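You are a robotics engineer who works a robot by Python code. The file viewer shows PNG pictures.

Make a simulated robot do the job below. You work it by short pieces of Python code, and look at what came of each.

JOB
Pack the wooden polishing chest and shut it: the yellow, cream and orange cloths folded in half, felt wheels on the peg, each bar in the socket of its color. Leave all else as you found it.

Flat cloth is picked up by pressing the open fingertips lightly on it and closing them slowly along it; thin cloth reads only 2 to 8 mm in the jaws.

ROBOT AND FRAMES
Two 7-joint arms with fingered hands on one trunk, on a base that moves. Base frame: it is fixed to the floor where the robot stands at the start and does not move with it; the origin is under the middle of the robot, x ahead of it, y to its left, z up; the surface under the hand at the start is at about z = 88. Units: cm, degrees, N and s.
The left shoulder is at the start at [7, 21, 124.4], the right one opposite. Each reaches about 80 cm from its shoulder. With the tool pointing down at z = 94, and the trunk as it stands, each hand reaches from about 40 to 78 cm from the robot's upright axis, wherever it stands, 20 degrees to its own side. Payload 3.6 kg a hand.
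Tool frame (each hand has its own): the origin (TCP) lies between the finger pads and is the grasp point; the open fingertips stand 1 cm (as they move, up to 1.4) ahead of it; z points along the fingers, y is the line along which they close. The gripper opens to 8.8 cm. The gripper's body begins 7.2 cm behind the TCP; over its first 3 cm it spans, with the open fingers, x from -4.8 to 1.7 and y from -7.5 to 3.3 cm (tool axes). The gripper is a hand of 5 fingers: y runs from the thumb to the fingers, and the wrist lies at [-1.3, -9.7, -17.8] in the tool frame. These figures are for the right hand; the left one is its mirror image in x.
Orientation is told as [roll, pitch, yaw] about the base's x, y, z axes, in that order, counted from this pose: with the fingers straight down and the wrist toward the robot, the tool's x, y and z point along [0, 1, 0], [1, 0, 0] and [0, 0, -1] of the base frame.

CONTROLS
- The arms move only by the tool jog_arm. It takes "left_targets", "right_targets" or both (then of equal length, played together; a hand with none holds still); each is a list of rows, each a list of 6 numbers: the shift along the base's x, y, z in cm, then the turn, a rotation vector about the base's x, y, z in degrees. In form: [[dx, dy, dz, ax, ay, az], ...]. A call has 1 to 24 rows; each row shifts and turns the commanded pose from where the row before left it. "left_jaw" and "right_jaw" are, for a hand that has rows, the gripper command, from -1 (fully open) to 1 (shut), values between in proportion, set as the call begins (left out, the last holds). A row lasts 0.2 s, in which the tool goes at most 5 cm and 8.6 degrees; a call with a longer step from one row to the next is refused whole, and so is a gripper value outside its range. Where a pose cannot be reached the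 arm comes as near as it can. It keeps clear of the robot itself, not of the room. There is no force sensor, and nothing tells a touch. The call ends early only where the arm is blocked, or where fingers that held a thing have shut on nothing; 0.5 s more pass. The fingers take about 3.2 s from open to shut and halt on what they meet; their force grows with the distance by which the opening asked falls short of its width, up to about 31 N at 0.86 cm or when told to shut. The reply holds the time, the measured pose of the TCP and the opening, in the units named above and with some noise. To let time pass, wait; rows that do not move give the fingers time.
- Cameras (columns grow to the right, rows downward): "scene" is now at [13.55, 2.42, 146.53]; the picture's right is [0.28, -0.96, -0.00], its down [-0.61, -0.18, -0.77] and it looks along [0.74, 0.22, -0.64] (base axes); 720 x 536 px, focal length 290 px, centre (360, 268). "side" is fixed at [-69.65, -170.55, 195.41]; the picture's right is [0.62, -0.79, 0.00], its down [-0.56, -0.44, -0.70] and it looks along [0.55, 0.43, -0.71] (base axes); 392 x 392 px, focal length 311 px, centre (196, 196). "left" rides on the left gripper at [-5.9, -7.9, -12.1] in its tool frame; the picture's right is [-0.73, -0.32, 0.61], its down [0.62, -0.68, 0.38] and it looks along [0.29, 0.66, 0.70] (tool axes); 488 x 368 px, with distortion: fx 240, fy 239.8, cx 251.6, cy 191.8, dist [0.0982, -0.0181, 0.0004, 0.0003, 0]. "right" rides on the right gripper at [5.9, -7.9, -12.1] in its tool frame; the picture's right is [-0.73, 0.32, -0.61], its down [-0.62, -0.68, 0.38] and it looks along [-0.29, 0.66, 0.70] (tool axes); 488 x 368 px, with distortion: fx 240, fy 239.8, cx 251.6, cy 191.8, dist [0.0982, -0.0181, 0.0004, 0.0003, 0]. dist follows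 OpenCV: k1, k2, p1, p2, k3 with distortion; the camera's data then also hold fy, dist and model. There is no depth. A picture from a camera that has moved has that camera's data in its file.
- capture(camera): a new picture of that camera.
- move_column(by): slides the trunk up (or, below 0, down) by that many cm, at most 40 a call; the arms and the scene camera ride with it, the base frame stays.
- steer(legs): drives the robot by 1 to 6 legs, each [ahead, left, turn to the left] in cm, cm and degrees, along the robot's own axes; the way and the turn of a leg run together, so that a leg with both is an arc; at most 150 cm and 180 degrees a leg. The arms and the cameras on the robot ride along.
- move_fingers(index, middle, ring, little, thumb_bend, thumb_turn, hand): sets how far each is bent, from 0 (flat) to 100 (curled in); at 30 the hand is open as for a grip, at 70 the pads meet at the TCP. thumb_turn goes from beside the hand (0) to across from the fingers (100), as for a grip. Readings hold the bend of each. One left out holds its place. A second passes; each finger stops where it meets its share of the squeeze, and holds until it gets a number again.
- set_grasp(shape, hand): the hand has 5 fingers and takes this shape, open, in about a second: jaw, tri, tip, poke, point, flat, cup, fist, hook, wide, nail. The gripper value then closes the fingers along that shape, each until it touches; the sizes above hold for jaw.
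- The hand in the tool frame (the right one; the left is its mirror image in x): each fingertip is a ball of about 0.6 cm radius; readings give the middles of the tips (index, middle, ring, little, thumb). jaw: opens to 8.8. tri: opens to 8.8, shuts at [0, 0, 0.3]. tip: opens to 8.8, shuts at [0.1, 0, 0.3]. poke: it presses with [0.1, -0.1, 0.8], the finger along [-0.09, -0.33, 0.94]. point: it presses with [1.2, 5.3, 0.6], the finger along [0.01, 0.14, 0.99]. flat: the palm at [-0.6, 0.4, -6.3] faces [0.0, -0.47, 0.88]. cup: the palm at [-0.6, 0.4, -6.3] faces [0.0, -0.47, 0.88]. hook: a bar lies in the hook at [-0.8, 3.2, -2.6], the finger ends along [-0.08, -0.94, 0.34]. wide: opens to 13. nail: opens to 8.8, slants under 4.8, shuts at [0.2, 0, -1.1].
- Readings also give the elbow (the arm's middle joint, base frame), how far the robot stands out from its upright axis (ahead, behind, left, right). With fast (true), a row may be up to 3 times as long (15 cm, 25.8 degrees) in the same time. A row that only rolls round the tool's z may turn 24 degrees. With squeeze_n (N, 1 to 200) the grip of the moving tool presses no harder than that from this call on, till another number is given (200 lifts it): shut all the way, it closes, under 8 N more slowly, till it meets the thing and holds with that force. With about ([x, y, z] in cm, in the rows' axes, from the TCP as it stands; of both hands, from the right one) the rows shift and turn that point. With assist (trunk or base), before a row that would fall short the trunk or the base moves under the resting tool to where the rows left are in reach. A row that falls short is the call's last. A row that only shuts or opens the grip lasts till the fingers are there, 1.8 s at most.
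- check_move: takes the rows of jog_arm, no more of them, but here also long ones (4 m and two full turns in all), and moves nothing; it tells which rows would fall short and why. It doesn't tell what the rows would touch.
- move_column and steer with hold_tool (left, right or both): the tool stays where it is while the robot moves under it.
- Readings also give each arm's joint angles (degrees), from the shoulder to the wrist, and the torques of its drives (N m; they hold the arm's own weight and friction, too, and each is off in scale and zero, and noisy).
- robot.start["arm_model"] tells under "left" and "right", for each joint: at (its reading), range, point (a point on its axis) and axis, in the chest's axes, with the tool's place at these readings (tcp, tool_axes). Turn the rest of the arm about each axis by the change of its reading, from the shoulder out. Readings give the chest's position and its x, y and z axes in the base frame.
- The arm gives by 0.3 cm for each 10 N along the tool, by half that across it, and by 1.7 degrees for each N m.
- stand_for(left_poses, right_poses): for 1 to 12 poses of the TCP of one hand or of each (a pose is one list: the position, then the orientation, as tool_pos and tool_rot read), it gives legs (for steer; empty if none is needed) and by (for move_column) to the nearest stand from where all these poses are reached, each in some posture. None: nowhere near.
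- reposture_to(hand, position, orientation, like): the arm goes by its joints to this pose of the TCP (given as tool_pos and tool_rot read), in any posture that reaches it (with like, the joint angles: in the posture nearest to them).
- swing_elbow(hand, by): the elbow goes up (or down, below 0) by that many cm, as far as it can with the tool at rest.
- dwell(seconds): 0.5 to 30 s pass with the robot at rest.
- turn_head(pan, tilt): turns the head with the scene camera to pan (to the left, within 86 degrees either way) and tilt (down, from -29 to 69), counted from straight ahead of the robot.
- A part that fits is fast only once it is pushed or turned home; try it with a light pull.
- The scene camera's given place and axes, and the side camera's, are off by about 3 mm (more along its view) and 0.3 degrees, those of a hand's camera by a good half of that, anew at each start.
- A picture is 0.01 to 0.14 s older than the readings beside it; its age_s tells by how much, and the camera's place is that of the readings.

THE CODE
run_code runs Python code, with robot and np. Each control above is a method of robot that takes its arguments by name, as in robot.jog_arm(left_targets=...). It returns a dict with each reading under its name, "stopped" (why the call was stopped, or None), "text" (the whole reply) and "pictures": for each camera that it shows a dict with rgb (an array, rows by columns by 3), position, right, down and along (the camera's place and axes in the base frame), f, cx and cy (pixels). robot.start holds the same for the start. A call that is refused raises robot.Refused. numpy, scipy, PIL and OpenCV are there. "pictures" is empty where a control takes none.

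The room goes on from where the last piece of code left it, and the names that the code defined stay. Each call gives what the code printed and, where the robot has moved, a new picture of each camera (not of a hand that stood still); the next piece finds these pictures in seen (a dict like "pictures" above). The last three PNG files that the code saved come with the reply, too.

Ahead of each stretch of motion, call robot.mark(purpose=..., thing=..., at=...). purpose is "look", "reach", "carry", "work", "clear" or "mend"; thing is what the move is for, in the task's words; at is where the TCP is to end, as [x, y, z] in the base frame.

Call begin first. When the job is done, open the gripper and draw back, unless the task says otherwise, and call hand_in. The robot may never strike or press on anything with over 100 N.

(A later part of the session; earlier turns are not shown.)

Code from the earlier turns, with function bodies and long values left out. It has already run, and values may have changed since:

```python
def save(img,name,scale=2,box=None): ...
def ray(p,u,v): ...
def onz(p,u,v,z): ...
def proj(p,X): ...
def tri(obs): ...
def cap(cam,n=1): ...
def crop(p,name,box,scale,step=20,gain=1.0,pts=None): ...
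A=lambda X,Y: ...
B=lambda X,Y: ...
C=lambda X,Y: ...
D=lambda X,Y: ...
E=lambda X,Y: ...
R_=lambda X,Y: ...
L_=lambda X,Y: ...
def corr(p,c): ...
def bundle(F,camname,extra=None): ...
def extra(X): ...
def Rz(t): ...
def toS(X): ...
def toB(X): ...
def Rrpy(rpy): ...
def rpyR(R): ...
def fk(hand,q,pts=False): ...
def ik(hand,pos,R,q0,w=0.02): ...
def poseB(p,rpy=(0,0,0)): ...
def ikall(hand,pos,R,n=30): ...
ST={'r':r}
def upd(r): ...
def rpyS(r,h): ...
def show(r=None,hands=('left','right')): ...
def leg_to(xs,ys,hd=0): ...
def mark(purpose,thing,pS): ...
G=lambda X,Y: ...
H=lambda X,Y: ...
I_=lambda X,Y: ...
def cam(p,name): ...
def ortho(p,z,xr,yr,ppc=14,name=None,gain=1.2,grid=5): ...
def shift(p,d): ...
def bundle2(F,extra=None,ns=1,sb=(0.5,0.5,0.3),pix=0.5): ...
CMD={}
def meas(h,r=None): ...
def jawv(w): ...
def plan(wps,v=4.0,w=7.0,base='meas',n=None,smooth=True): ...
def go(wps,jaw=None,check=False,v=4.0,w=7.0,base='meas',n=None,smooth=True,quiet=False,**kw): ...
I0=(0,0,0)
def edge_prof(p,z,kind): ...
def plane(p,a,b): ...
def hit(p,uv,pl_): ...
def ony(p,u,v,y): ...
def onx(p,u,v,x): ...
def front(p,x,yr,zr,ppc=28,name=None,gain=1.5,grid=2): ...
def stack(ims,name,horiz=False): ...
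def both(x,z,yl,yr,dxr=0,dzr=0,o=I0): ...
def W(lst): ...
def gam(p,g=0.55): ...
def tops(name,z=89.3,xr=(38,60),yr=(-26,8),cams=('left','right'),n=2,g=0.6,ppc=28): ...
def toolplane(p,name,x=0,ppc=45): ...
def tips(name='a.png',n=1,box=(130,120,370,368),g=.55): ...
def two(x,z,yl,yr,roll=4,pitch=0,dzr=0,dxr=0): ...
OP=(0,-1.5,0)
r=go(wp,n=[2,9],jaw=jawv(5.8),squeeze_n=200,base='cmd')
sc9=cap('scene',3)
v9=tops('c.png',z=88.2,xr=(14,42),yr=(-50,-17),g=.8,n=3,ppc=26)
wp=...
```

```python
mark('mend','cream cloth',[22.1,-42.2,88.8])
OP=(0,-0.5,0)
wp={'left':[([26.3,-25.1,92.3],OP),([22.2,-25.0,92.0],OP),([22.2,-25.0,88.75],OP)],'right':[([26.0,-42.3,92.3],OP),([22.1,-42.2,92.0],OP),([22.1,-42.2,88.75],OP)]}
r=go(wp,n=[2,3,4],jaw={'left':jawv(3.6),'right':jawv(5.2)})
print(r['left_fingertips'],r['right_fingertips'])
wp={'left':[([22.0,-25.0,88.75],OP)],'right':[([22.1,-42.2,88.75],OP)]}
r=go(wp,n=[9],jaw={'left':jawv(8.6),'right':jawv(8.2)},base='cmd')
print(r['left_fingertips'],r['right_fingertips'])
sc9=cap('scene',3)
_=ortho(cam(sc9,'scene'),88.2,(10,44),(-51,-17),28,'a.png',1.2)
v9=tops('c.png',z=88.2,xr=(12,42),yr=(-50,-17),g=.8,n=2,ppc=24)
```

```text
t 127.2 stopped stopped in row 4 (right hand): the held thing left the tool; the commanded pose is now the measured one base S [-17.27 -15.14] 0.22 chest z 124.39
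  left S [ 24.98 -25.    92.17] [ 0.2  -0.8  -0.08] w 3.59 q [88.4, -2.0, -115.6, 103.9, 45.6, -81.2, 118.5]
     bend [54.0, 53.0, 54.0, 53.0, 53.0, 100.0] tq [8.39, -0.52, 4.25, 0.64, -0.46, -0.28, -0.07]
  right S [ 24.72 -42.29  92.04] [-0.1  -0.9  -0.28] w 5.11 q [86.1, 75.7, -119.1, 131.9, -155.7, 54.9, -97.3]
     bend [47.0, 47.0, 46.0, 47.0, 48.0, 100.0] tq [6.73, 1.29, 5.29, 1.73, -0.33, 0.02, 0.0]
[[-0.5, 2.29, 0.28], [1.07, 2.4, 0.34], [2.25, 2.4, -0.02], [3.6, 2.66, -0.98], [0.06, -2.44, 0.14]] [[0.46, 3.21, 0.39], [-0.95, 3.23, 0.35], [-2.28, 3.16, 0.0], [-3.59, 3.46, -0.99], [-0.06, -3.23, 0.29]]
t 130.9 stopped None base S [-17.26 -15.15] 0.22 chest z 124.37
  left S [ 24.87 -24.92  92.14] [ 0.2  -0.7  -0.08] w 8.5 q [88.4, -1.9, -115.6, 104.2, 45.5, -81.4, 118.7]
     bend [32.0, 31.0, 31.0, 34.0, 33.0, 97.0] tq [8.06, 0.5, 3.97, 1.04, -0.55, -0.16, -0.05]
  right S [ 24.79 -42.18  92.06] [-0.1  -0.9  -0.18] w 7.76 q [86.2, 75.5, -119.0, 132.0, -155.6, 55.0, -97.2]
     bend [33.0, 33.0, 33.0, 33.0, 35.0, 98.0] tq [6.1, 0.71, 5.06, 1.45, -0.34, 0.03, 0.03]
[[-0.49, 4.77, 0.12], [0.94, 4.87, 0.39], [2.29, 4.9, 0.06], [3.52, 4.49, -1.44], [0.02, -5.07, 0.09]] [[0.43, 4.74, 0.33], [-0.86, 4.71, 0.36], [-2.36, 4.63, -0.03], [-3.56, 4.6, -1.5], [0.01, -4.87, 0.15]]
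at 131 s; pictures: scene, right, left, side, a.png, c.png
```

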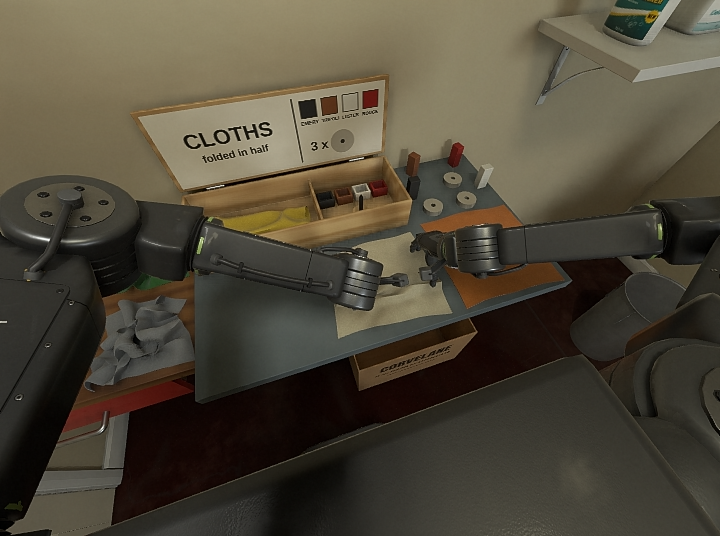

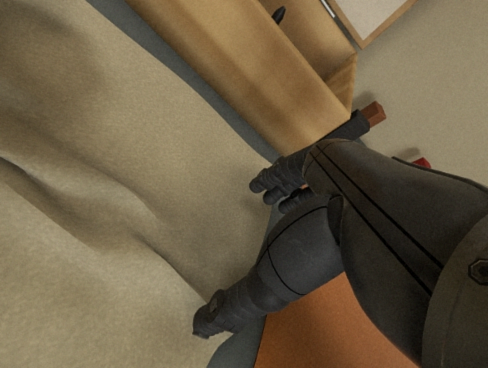

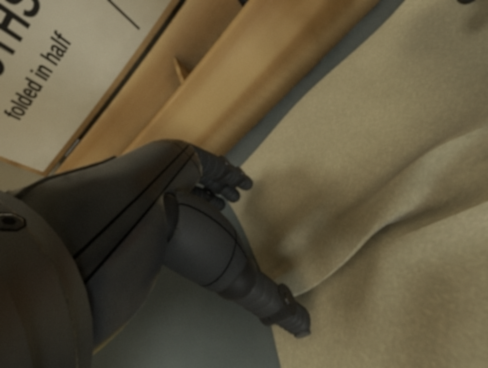

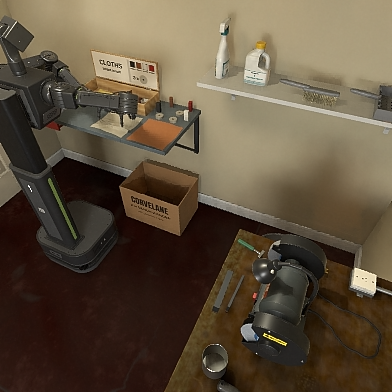

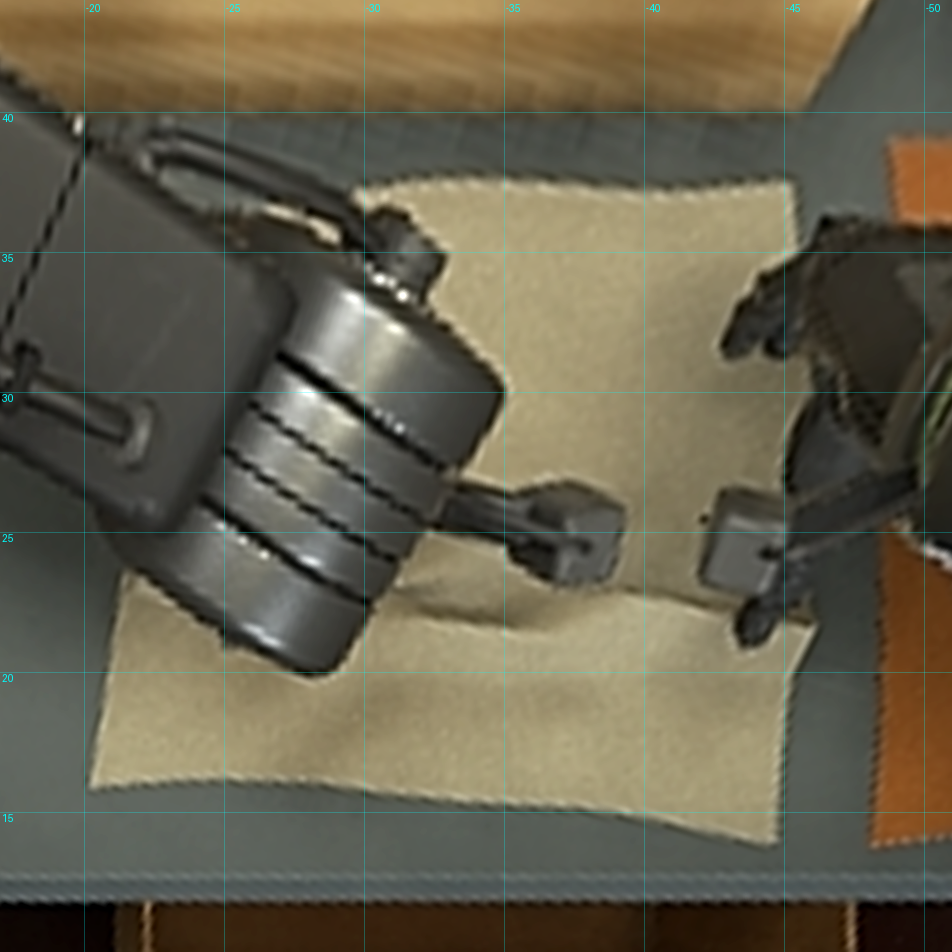

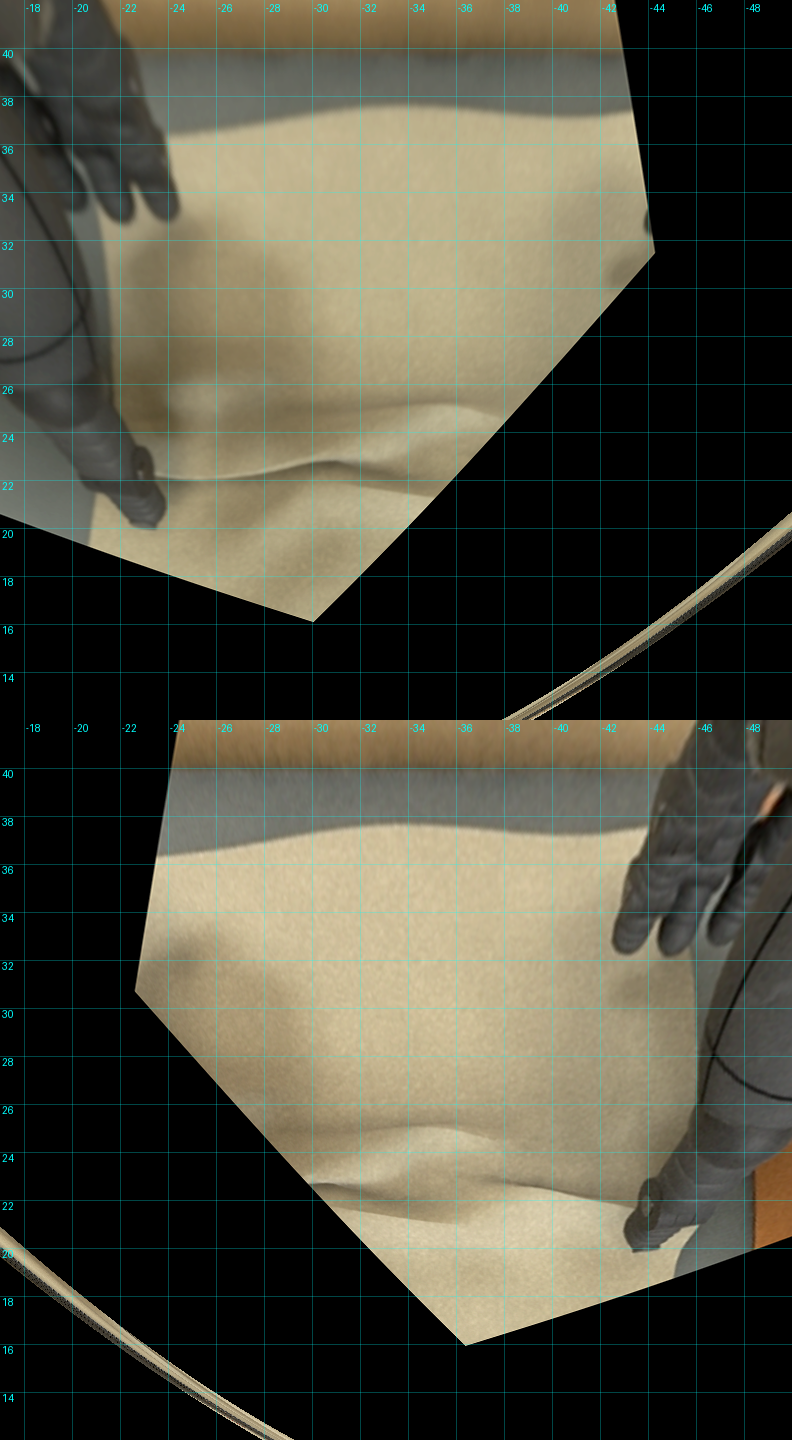

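```python
_go=go
def go(*a,**k):
    r=_go(*a,**k)
    if not k.get('check') and r['stopped']:
        CMD.clear(); raise RuntimeError('stopped: '+str(r['stopped']))
    return r
OP=(0,-0.3,0)
wp={'left':[([22.3,-25.0,91.3],OP),([22.2,-25.0,88.75],OP)],'right':[([22.2,-42.2,91.6],OP),([22.1,-42.2,88.75],OP)]}
r=go(wp,n=[7,4],jaw={'left':jawv(3.6),'right':jawv(5.2)})
print(r['left_fingertips'],r['right_fingertips'])
```

```text
t 133.5 stopped None base S [-17.26 -15.15] 0.22 chest z 124.51
  left S [ 22.16 -24.99  89.06] [-0.1  -0.7  -0.08] w 3.59 q [86.0, -5.0, -120.5, 104.7, 42.7, -81.1, 125.2]
     bend [54.0, 53.0, 54.0, 54.0, 53.0, 100.0] tq [5.4, 0.17, 1.7, 1.13, 0.85, 0.06, -0.23]
  right S [ 22.08 -42.11  89.02] [-0.   -0.4  -0.18] w 5.07 q [71.1, 76.7, -111.1, 132.4, -163.9, 54.9, -94.5]
     bend [47.0, 46.0, 47.0, 47.0, 48.0, 100.0] tq [2.7, 2.79, 1.9, 0.95, 0.34, 0.09, -0.09]
[[-0.48, 2.34, 0.36], [0.92, 2.54, 0.28], [2.29, 2.4, -0.04], [3.64, 2.62, -1.01], [0.05, -2.38, 0.21]] [[0.53, 3.18, 0.3], [-0.89, 3.32, 0.27], [-2.36, 3.17, -0.04], [-3.52, 3.14, -0.97], [-0.05, -3.24, 0.17]]
at 134 s; pictures: scene, right, left, side
```

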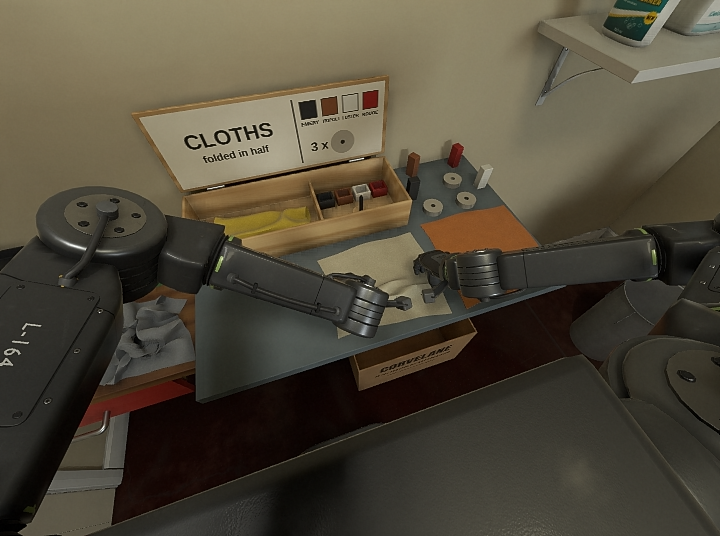

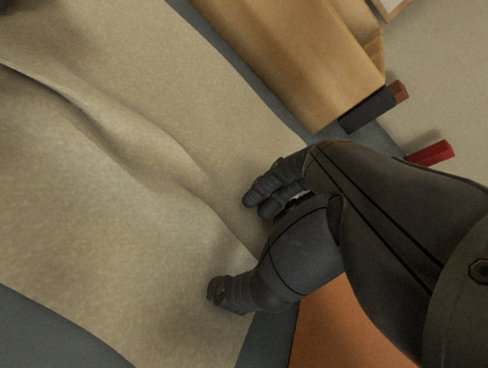

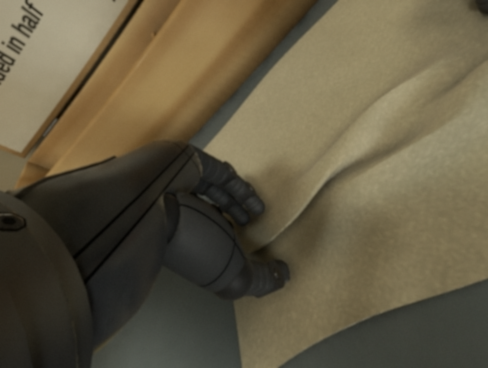

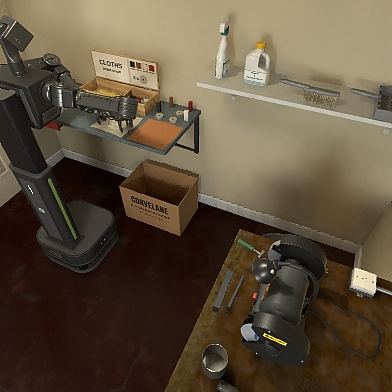

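```python
wp={'left':[([22.2,-25.0,88.8],OP)],'right':[([22.1,-42.2,88.8],OP)]}
r=go(wp,n=[9],jaw={'left':jawv(8.6),'right':jawv(8.2)},base='cmd')
print(r['left_fingertips'],r['right_fingertips'])
sc9=cap('scene',3)
_=ortho(cam(sc9,'scene'),88.2,(10,44),(-51,-17),28,'a.png',1.2)
v9=tops('c.png',z=88.2,xr=(12,42),yr=(-50,-17),g=.8,n=2,ppc=24)
```

```text
t 136.7 stopped None base S [-17.26 -15.15] 0.22 chest z 124.46
  left S [ 22.31 -24.99  89.01] [-0.   -0.8  -0.18] w 8.27 q [86.1, -5.0, -120.6, 104.5, 42.7, -81.2, 125.1]
     bend [31.0, 32.0, 31.0, 32.0, 32.0, 98.0] tq [5.89, -0.86, 2.89, 2.61, 0.63, 0.37, -0.01]
  right S [ 22.12 -42.1   89.04] [ 0.1  -0.3  -0.18] w 7.6 q [71.2, 76.9, -111.0, 132.5, -163.7, 54.9, -94.6]
     bend [39.0, 35.0, 41.0, 41.0, 34.0, 98.0] tq [3.36, 3.06, 2.24, 0.74, 0.08, 0.17, -0.05]
[[-0.57, 4.73, 0.34], [1.01, 4.79, 0.38], [2.34, 4.81, 0.02], [3.55, 4.67, -1.54], [0.1, -4.66, 0.14]] [[0.56, 3.92, 0.34], [-0.9, 4.42, 0.29], [-2.33, 3.93, 0.02], [-3.62, 3.97, -1.19], [0.01, -4.39, 0.28]]
at 137 s; pictures: scene, right, left, side, a.png, c.png
```

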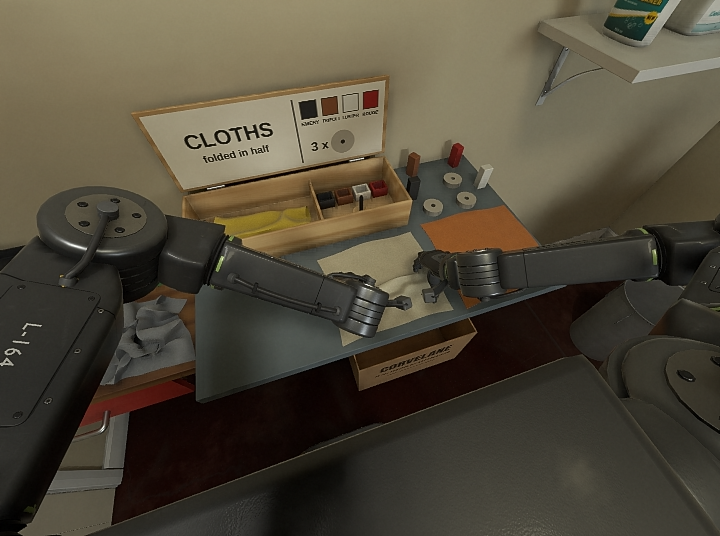

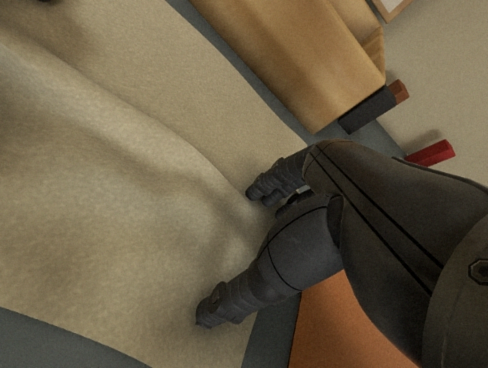

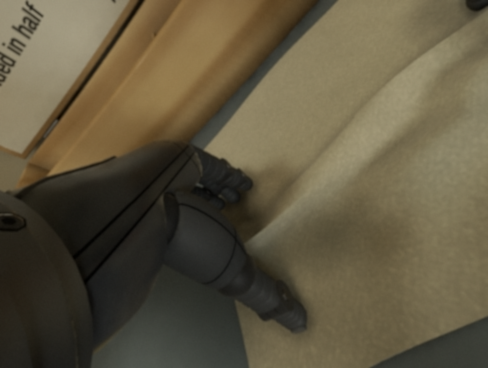

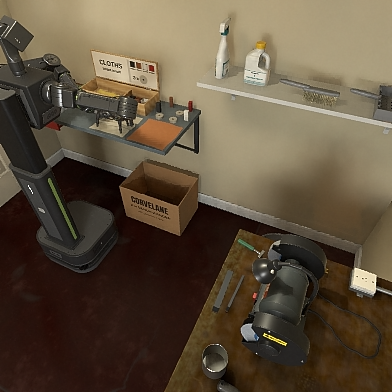

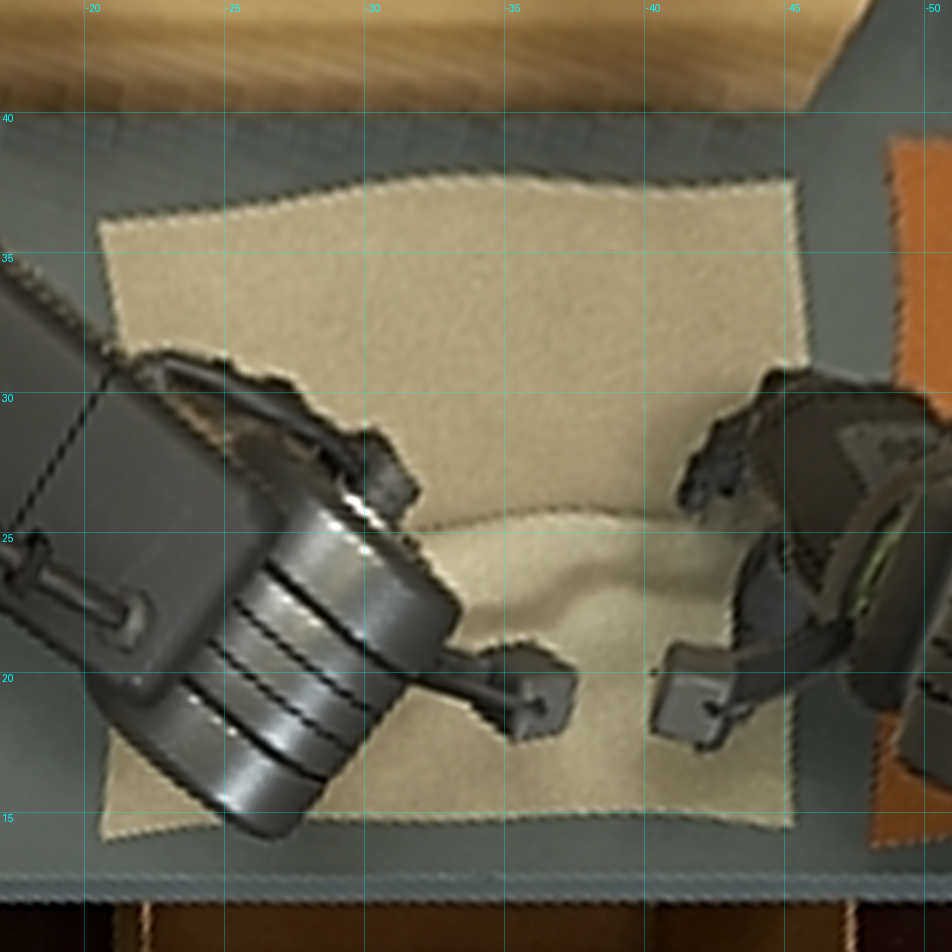

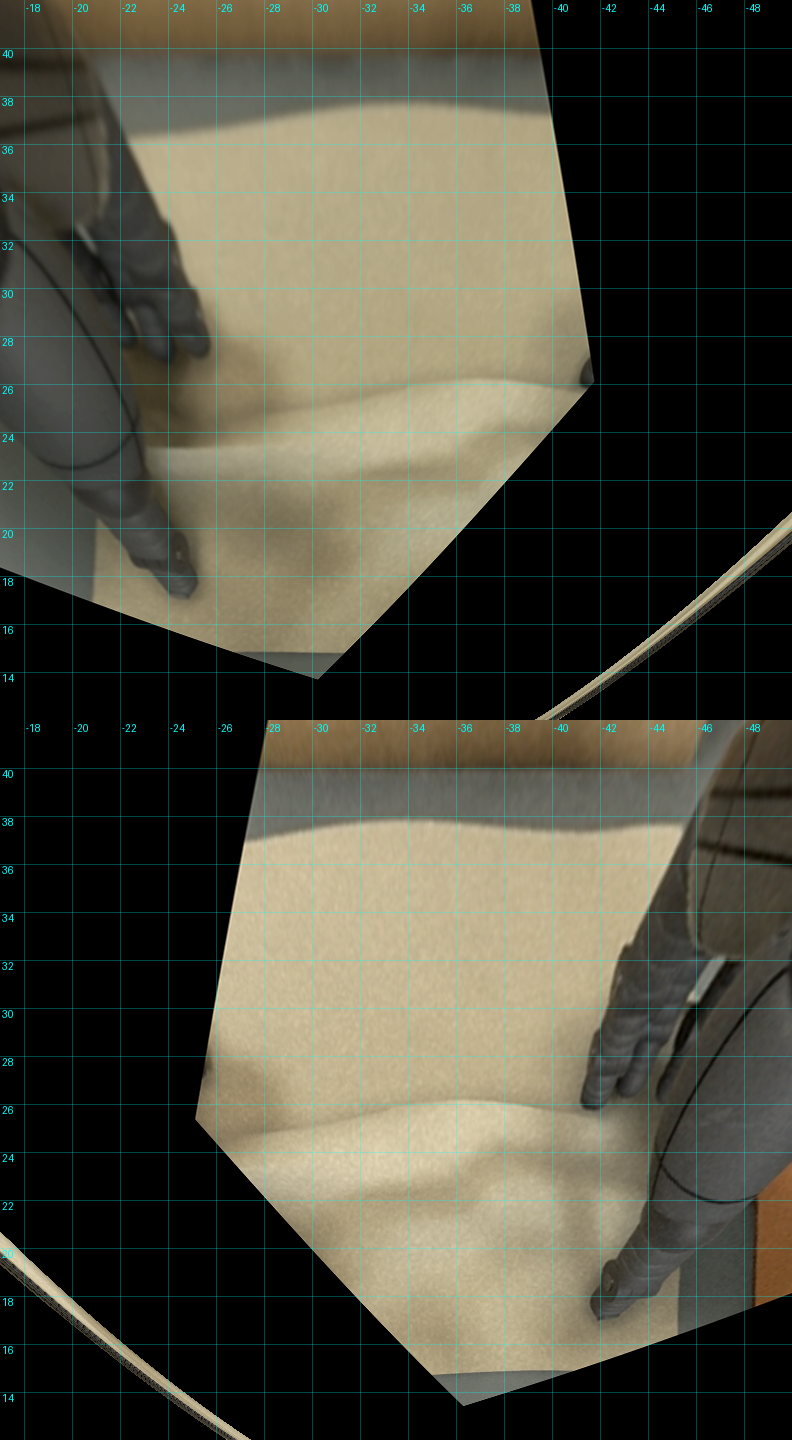

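```python
mark('work','cream cloth',[25.1,-42.2,88.9])
OP=(0,0.9,0)
wp={'left':[([22.5,-25.0,90.4],OP),([24.1,-25.0,90.4],OP),([24.1,-25.0,88.95],OP)],'right':[([22.4,-42.2,90.8],OP),([25.1,-42.2,90.8],OP),([25.1,-42.2,88.95],OP)]}
r=go(wp,n=[2,5,3],jaw={'left':jawv(6.0),'right':jawv(4.0)})
print(r['left_fingertips'],r['right_fingertips'])
sc9=cap('scene',3)
_=ortho(cam(sc9,'scene'),88.2,(10,44),(-51,-17),28,'a.png',1.2)
```

```text
t 137.9 stopped stopped in row 4 (right hand): the held thing left the tool; the commanded pose is now the measured one base S [-17.26 -15.15] 0.22 chest z 124.46
  left S [ 22.68 -24.98  90.25] [-0.1   1.4   0.42] w 5.3 q [87.3, -3.5, -118.2, 105.0, 45.9, -80.6, 122.7]
     bend [45.0, 44.0, 43.0, 44.0, 46.0, 99.0] tq [8.49, 0.27, 4.06, 0.75, -0.43, -0.21, -0.12]
  right S [ 22.92 -42.27  90.63] [-0.3   0.8   0.32] w 3.63 q [74.2, 77.4, -109.5, 132.9, -157.1, 55.7, -99.5]
     bend [53.0, 52.0, 51.0, 51.0, 54.0, 100.0] tq [6.32, 2.47, 4.97, 1.74, -0.31, -0.1, -0.01]
Traceback (most recent call last):
  File "code75", line 5, in <module>
    r=go(wp,n=[2,5,3],jaw={'left':jawv(6.0),'right':jawv(4.0)})
  File "code73", line 6, in go
    CMD.clear(); raise RuntimeError('stopped: '+str(r['stopped']))
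                 ^^^^^^^^^^^^^^^^^^^^^^^^^^^^^^^^^^^^^^^^^^^^^^^^^
RuntimeError: stopped: stopped in row 4 (right hand): the held thing left the tool; the commanded pose is now the measured one
at 138 s; pictures: scene, right, left, side
```

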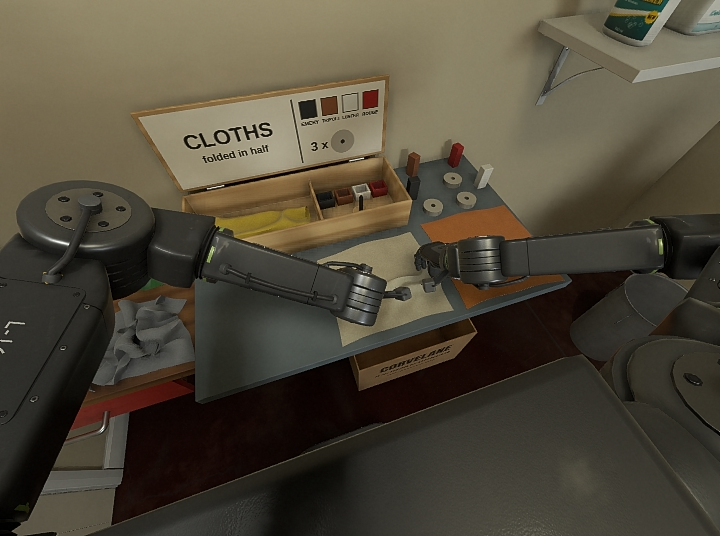

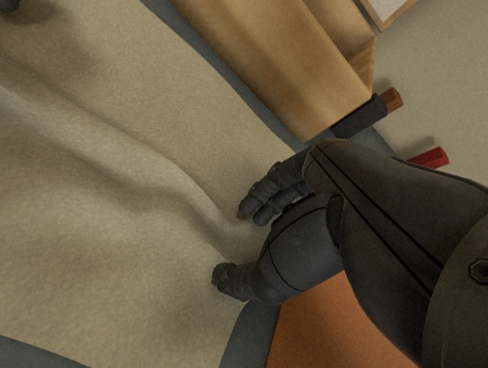

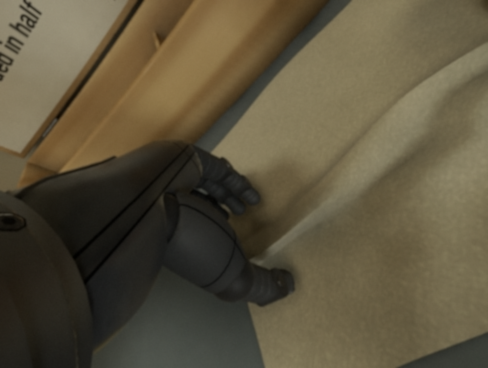

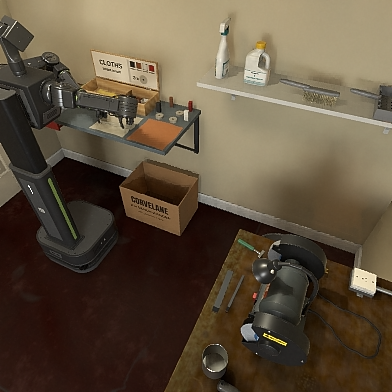

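```python
sc9=cap('scene',3)
_=ortho(cam(sc9,'scene'),88.2,(10,44),(-51,-17),28,'a.png',1.2)
v9=tops('c.png',z=88.2,xr=(12,42),yr=(-50,-17),g=.8,n=2,ppc=24)
print(ST['r']['left_fingertips'],ST['r']['right_fingertips'])
```

```text
[[-0.5, 3.26, 0.4], [0.91, 3.38, 0.27], [2.28, 3.61, 0.01], [3.53, 3.72, -1.09], [0.0, -2.97, 0.33]] [[0.52, 2.53, 0.42], [-0.9, 2.6, 0.39], [-2.34, 2.68, 0.03], [-3.58, 2.77, -1.0], [0.02, -2.51, 0.3]]
at 138 s; pictures: a.png, c.png
```

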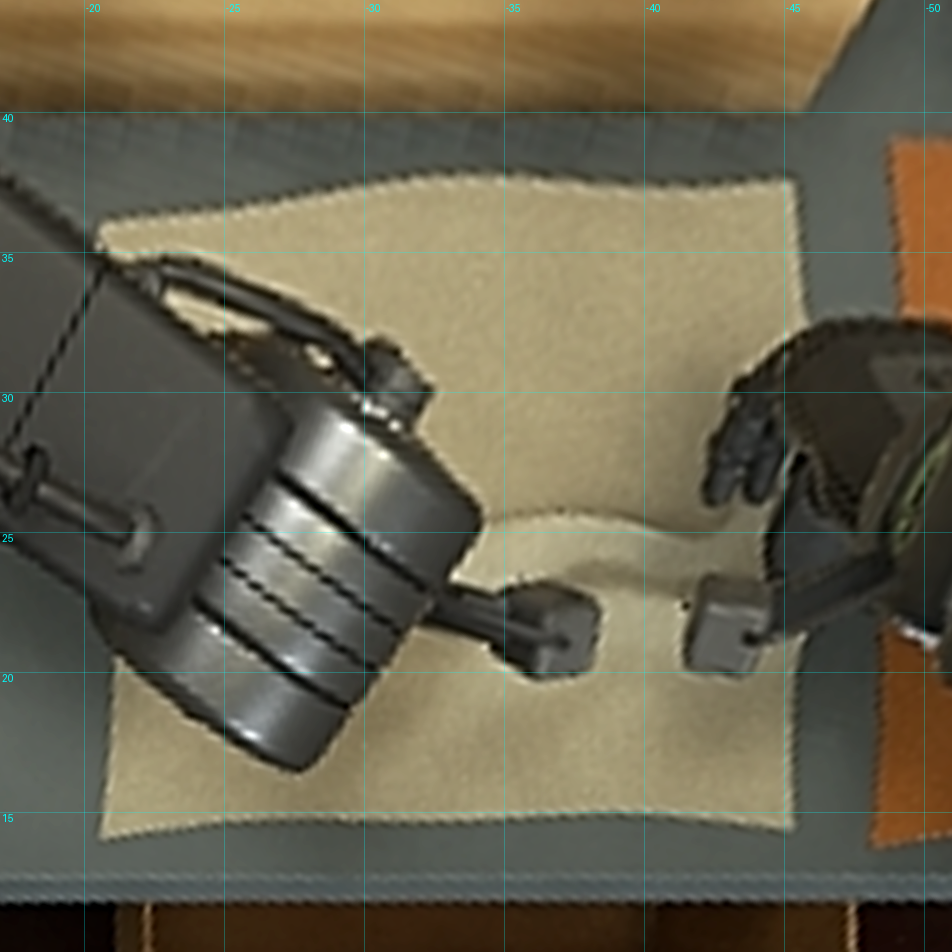

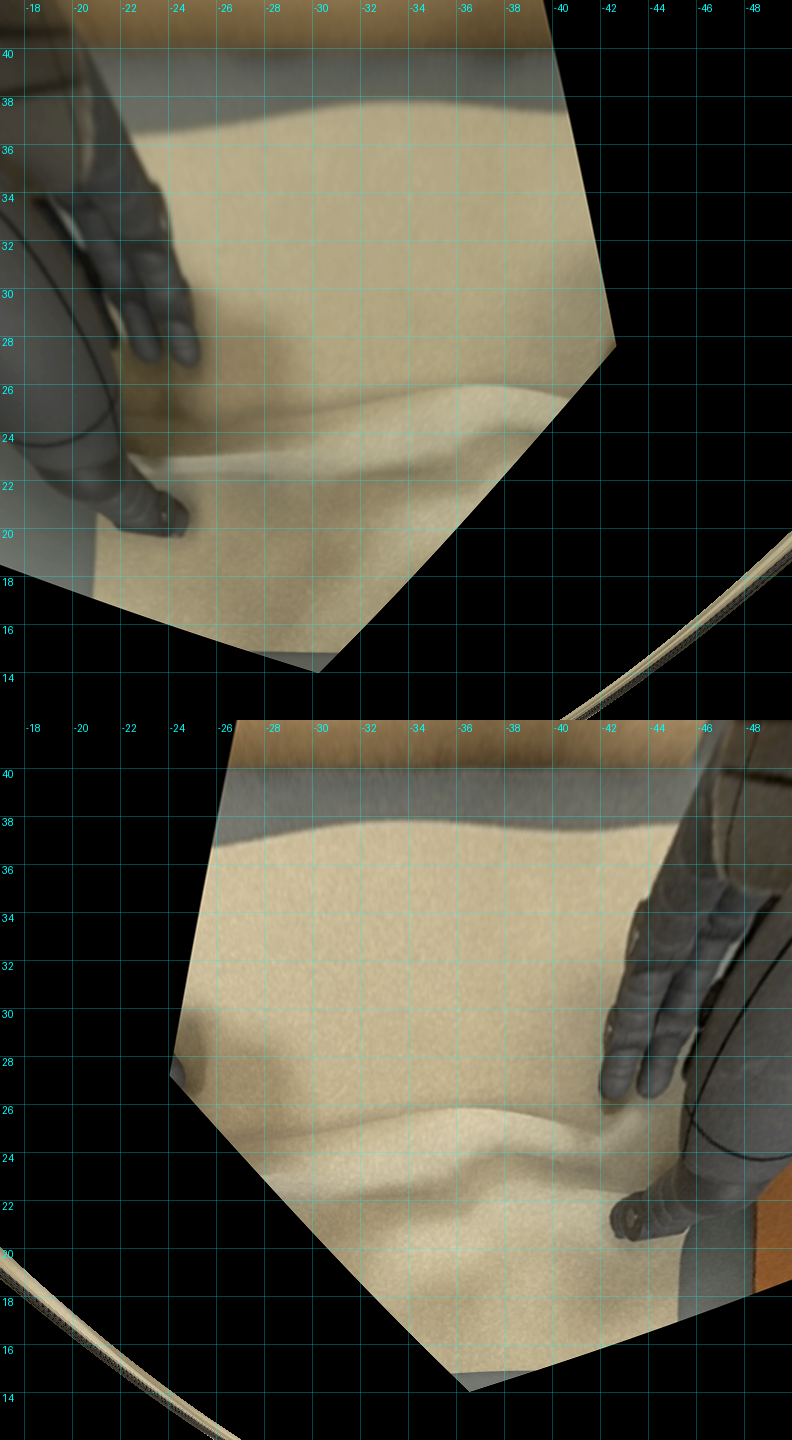

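```python
wp={'left':[([23.9,-25.0,90.2],OP),([23.9,-25.0,88.95],OP)],'right':[([24.5,-42.2,90.5],OP),([24.5,-42.2,88.95],OP)]}
r=go(wp,n=[4,3],jaw={'left':jawv(6.0),'right':jawv(5.2)})
print(r['left_fingertips'],r['right_fingertips'])
```

```text
t 139.9 stopped None base S [-17.26 -15.15] 0.22 chest z 124.44
  left S [ 23.86 -24.95  89.1 ] [-0.1   0.7  -0.18] w 6.08 q [83.0, -1.8, -116.4, 102.2, 41.8, -81.0, 118.5]
     bend [43.0, 43.0, 43.0, 44.0, 42.0, 99.0] tq [7.2, -1.08, 3.6, 0.9, -0.23, 0.0, -0.08]
  right S [ 24.43 -42.17  89.09] [-0.3   0.6   0.32] w 5.23 q [72.8, 74.1, -109.5, 128.4, -158.2, 53.9, -98.3]
     bend [47.0, 46.0, 47.0, 46.0, 47.0, 99.0] tq [5.08, 2.52, 3.63, 1.57, -0.09, -0.09, 0.02]
[[-0.43, 3.57, 0.36], [0.8, 3.63, 0.33], [2.28, 3.61, 0.01], [3.53, 3.72, -1.09], [0.0, -3.58, 0.24]] [[0.5, 3.2, 0.35], [-0.91, 3.15, 0.36], [-2.21, 3.21, 0.05], [-3.61, 3.31, -0.96], [0.0, -3.2, 0.35]]
at 140 s; pictures: scene, right, left, side
```

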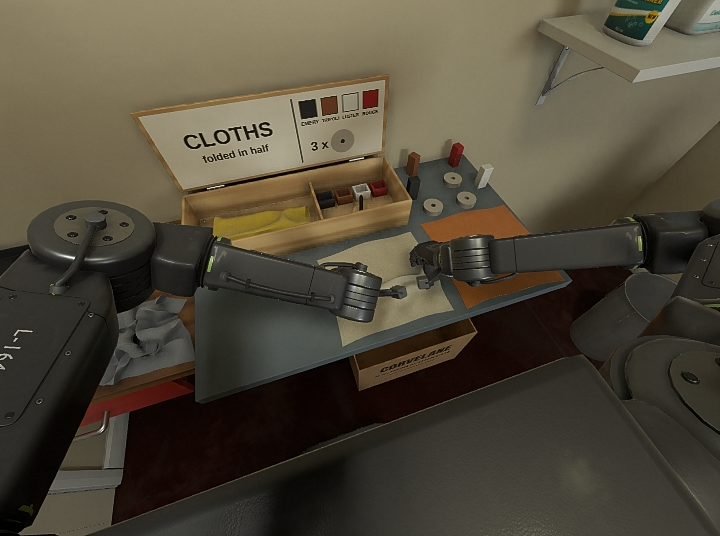

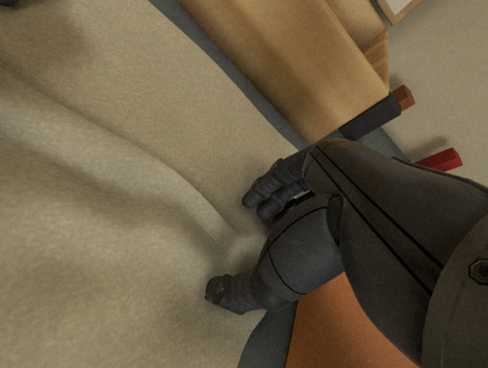

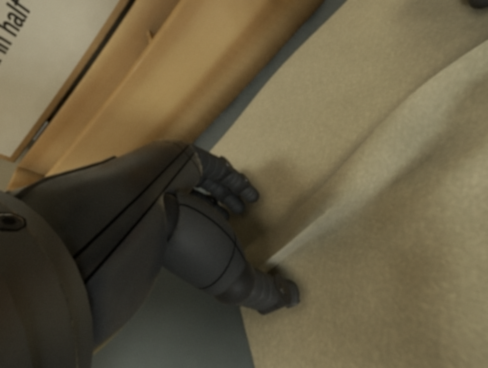

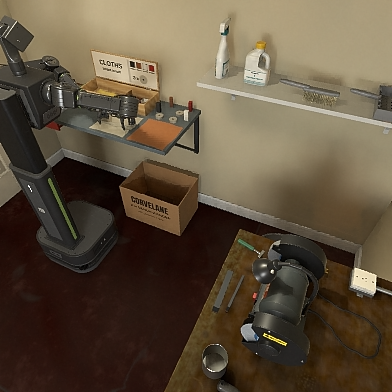

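```python
wp={'left':[([25.9,-25.0,88.95],OP),([25.9,-25.0,88.95],OP)],'right':[([26.1,-42.2,88.95],OP),([26.1,-42.2,88.95],OP)]}
r=go(wp,n=[6,1],jaw=jawv(2.0),base='cmd',smooth=False,squeeze_n=16)
print(r['left_fingertips'],r['right_fingertips'])
sc9=cap('scene',3)
_=ortho(cam(sc9,'scene'),88.2,(10,44),(-51,-17),28,'a.png',1.2)
v9=tops('c.png',z=88.2,xr=(12,42),yr=(-50,-17),g=.8,n=2,ppc=24)
```

```text
t 141.8 stopped None base S [-17.26 -15.15] 0.22 chest z 124.42
  left S [ 25.85 -24.97  89.03] [-0.2   0.9  -0.18] w 1.44 q [83.0, -1.1, -115.9, 99.0, 42.2, -78.4, 115.5]
     bend [70.0, 61.0, 66.0, 66.0, 65.0, 100.0] tq [7.93, -0.05, 3.44, 1.43, -0.18, -0.22, -0.1]
  right S [ 26.03 -42.16  89.04] [-0.    0.9  -0.08] w 1.25 q [73.5, 72.2, -108.6, 125.4, -155.5, 53.2, -99.4]
     bend [67.0, 65.0, 69.0, 69.0, 65.0, 100.0] tq [6.59, 2.7, 4.58, 1.62, -0.29, -0.02, 0.02]
[[-0.47, 0.73, 0.26], [0.92, 1.59, 0.21], [2.23, 1.1, 0.14], [3.62, 1.22, -1.01], [-0.08, -0.46, -0.1]] [[0.45, 1.06, 0.31], [-0.94, 1.19, 0.33], [-2.34, 0.76, 0.12], [-3.62, 0.89, -1.0], [-0.02, -0.94, 0.08]]
at 142 s; pictures: scene, right, left, side, a.png, c.png
```

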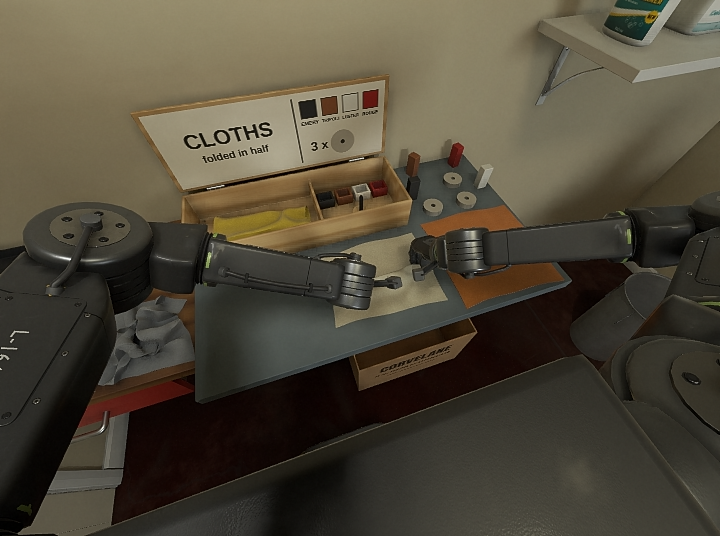

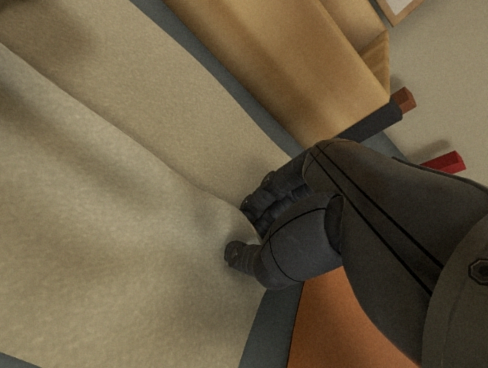

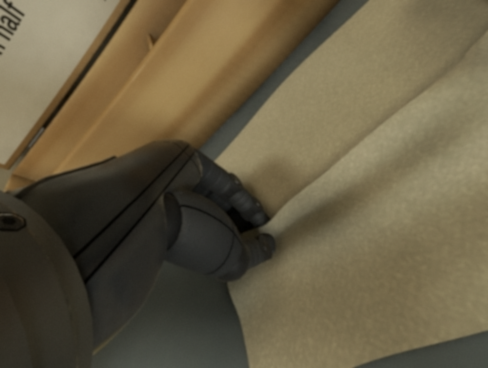

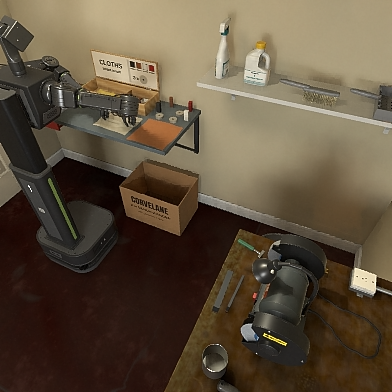

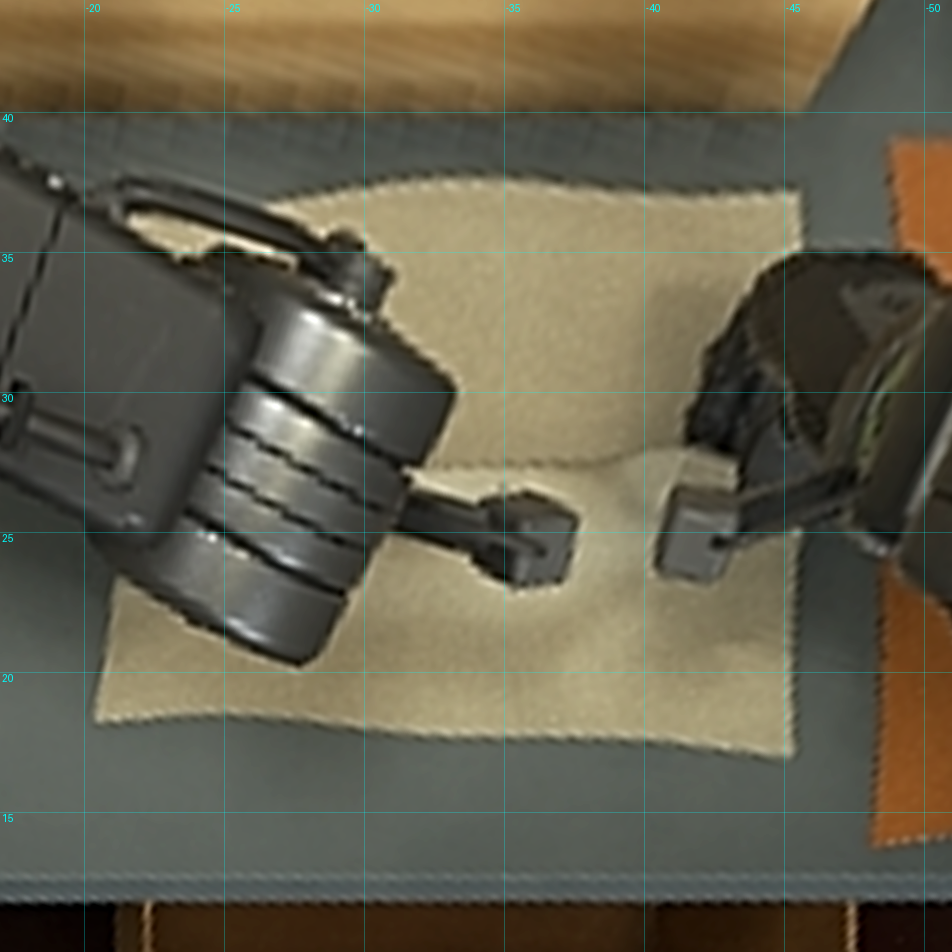

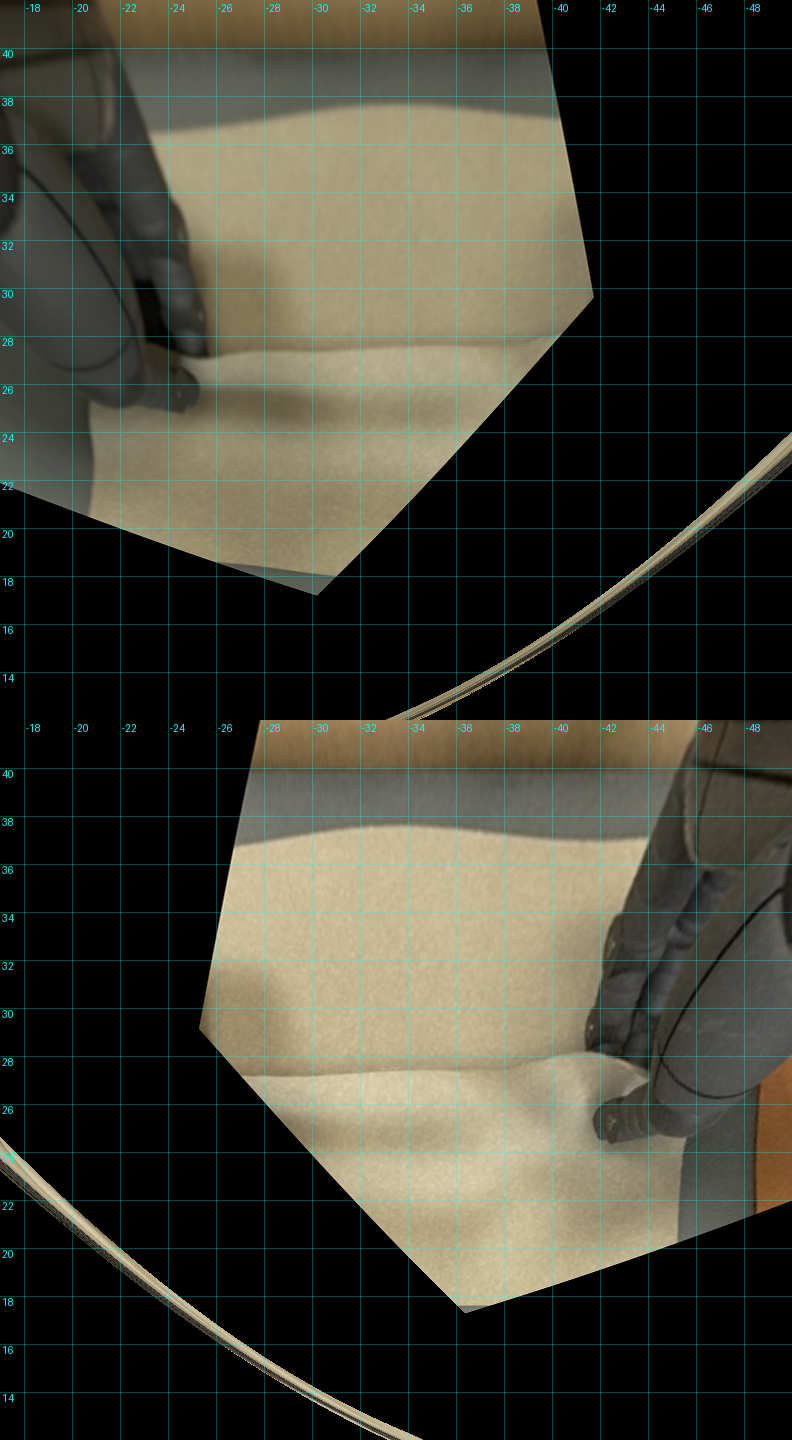

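```python
wp={'left':[([25.9,-25.0,89.05],OP)],'right':[([26.1,-42.2,89.05],OP)]}
r=go(wp,n=[6],jaw=1.0,base='cmd',squeeze_n=6)
print(r['left_fingertips'],r['right_fingertips'])
a,b=tips('a.png',2,g=.8)
```

```text
t 143.6 stopped None base S [-17.26 -15.15] 0.22 chest z 124.42
  left S [ 25.86 -25.    89.08] [-0.2   0.9  -0.18] w 1.17 q [83.0, -1.1, -115.8, 99.0, 42.3, -78.5, 115.4]
     bend [70.0, 63.0, 69.0, 69.0, 65.0, 100.0] tq [8.27, -0.77, 4.32, 0.91, -0.47, -0.14, -0.03]
  right S [ 26.08 -42.16  89.08] [-0.    0.9  -0.08] w 0.82 q [73.6, 72.2, -108.6, 125.4, -155.4, 53.1, -99.5]
     bend [70.0, 68.0, 70.0, 70.0, 67.0, 100.0] tq [7.23, 2.63, 5.27, 1.52, -0.27, 0.04, -0.01]
[[-0.52, 0.69, 0.17], [0.9, 1.44, 0.23], [2.34, 0.74, 0.15], [3.54, 0.9, -0.98], [-0.04, -0.65, 0.08]] [[0.48, 0.83, 0.22], [-0.82, 0.86, 0.32], [-2.31, 0.42, 0.09], [-3.56, 0.61, -1.03], [0.08, -0.54, 0.11]]
at 144 s; pictures: scene, right, side, a.png
```

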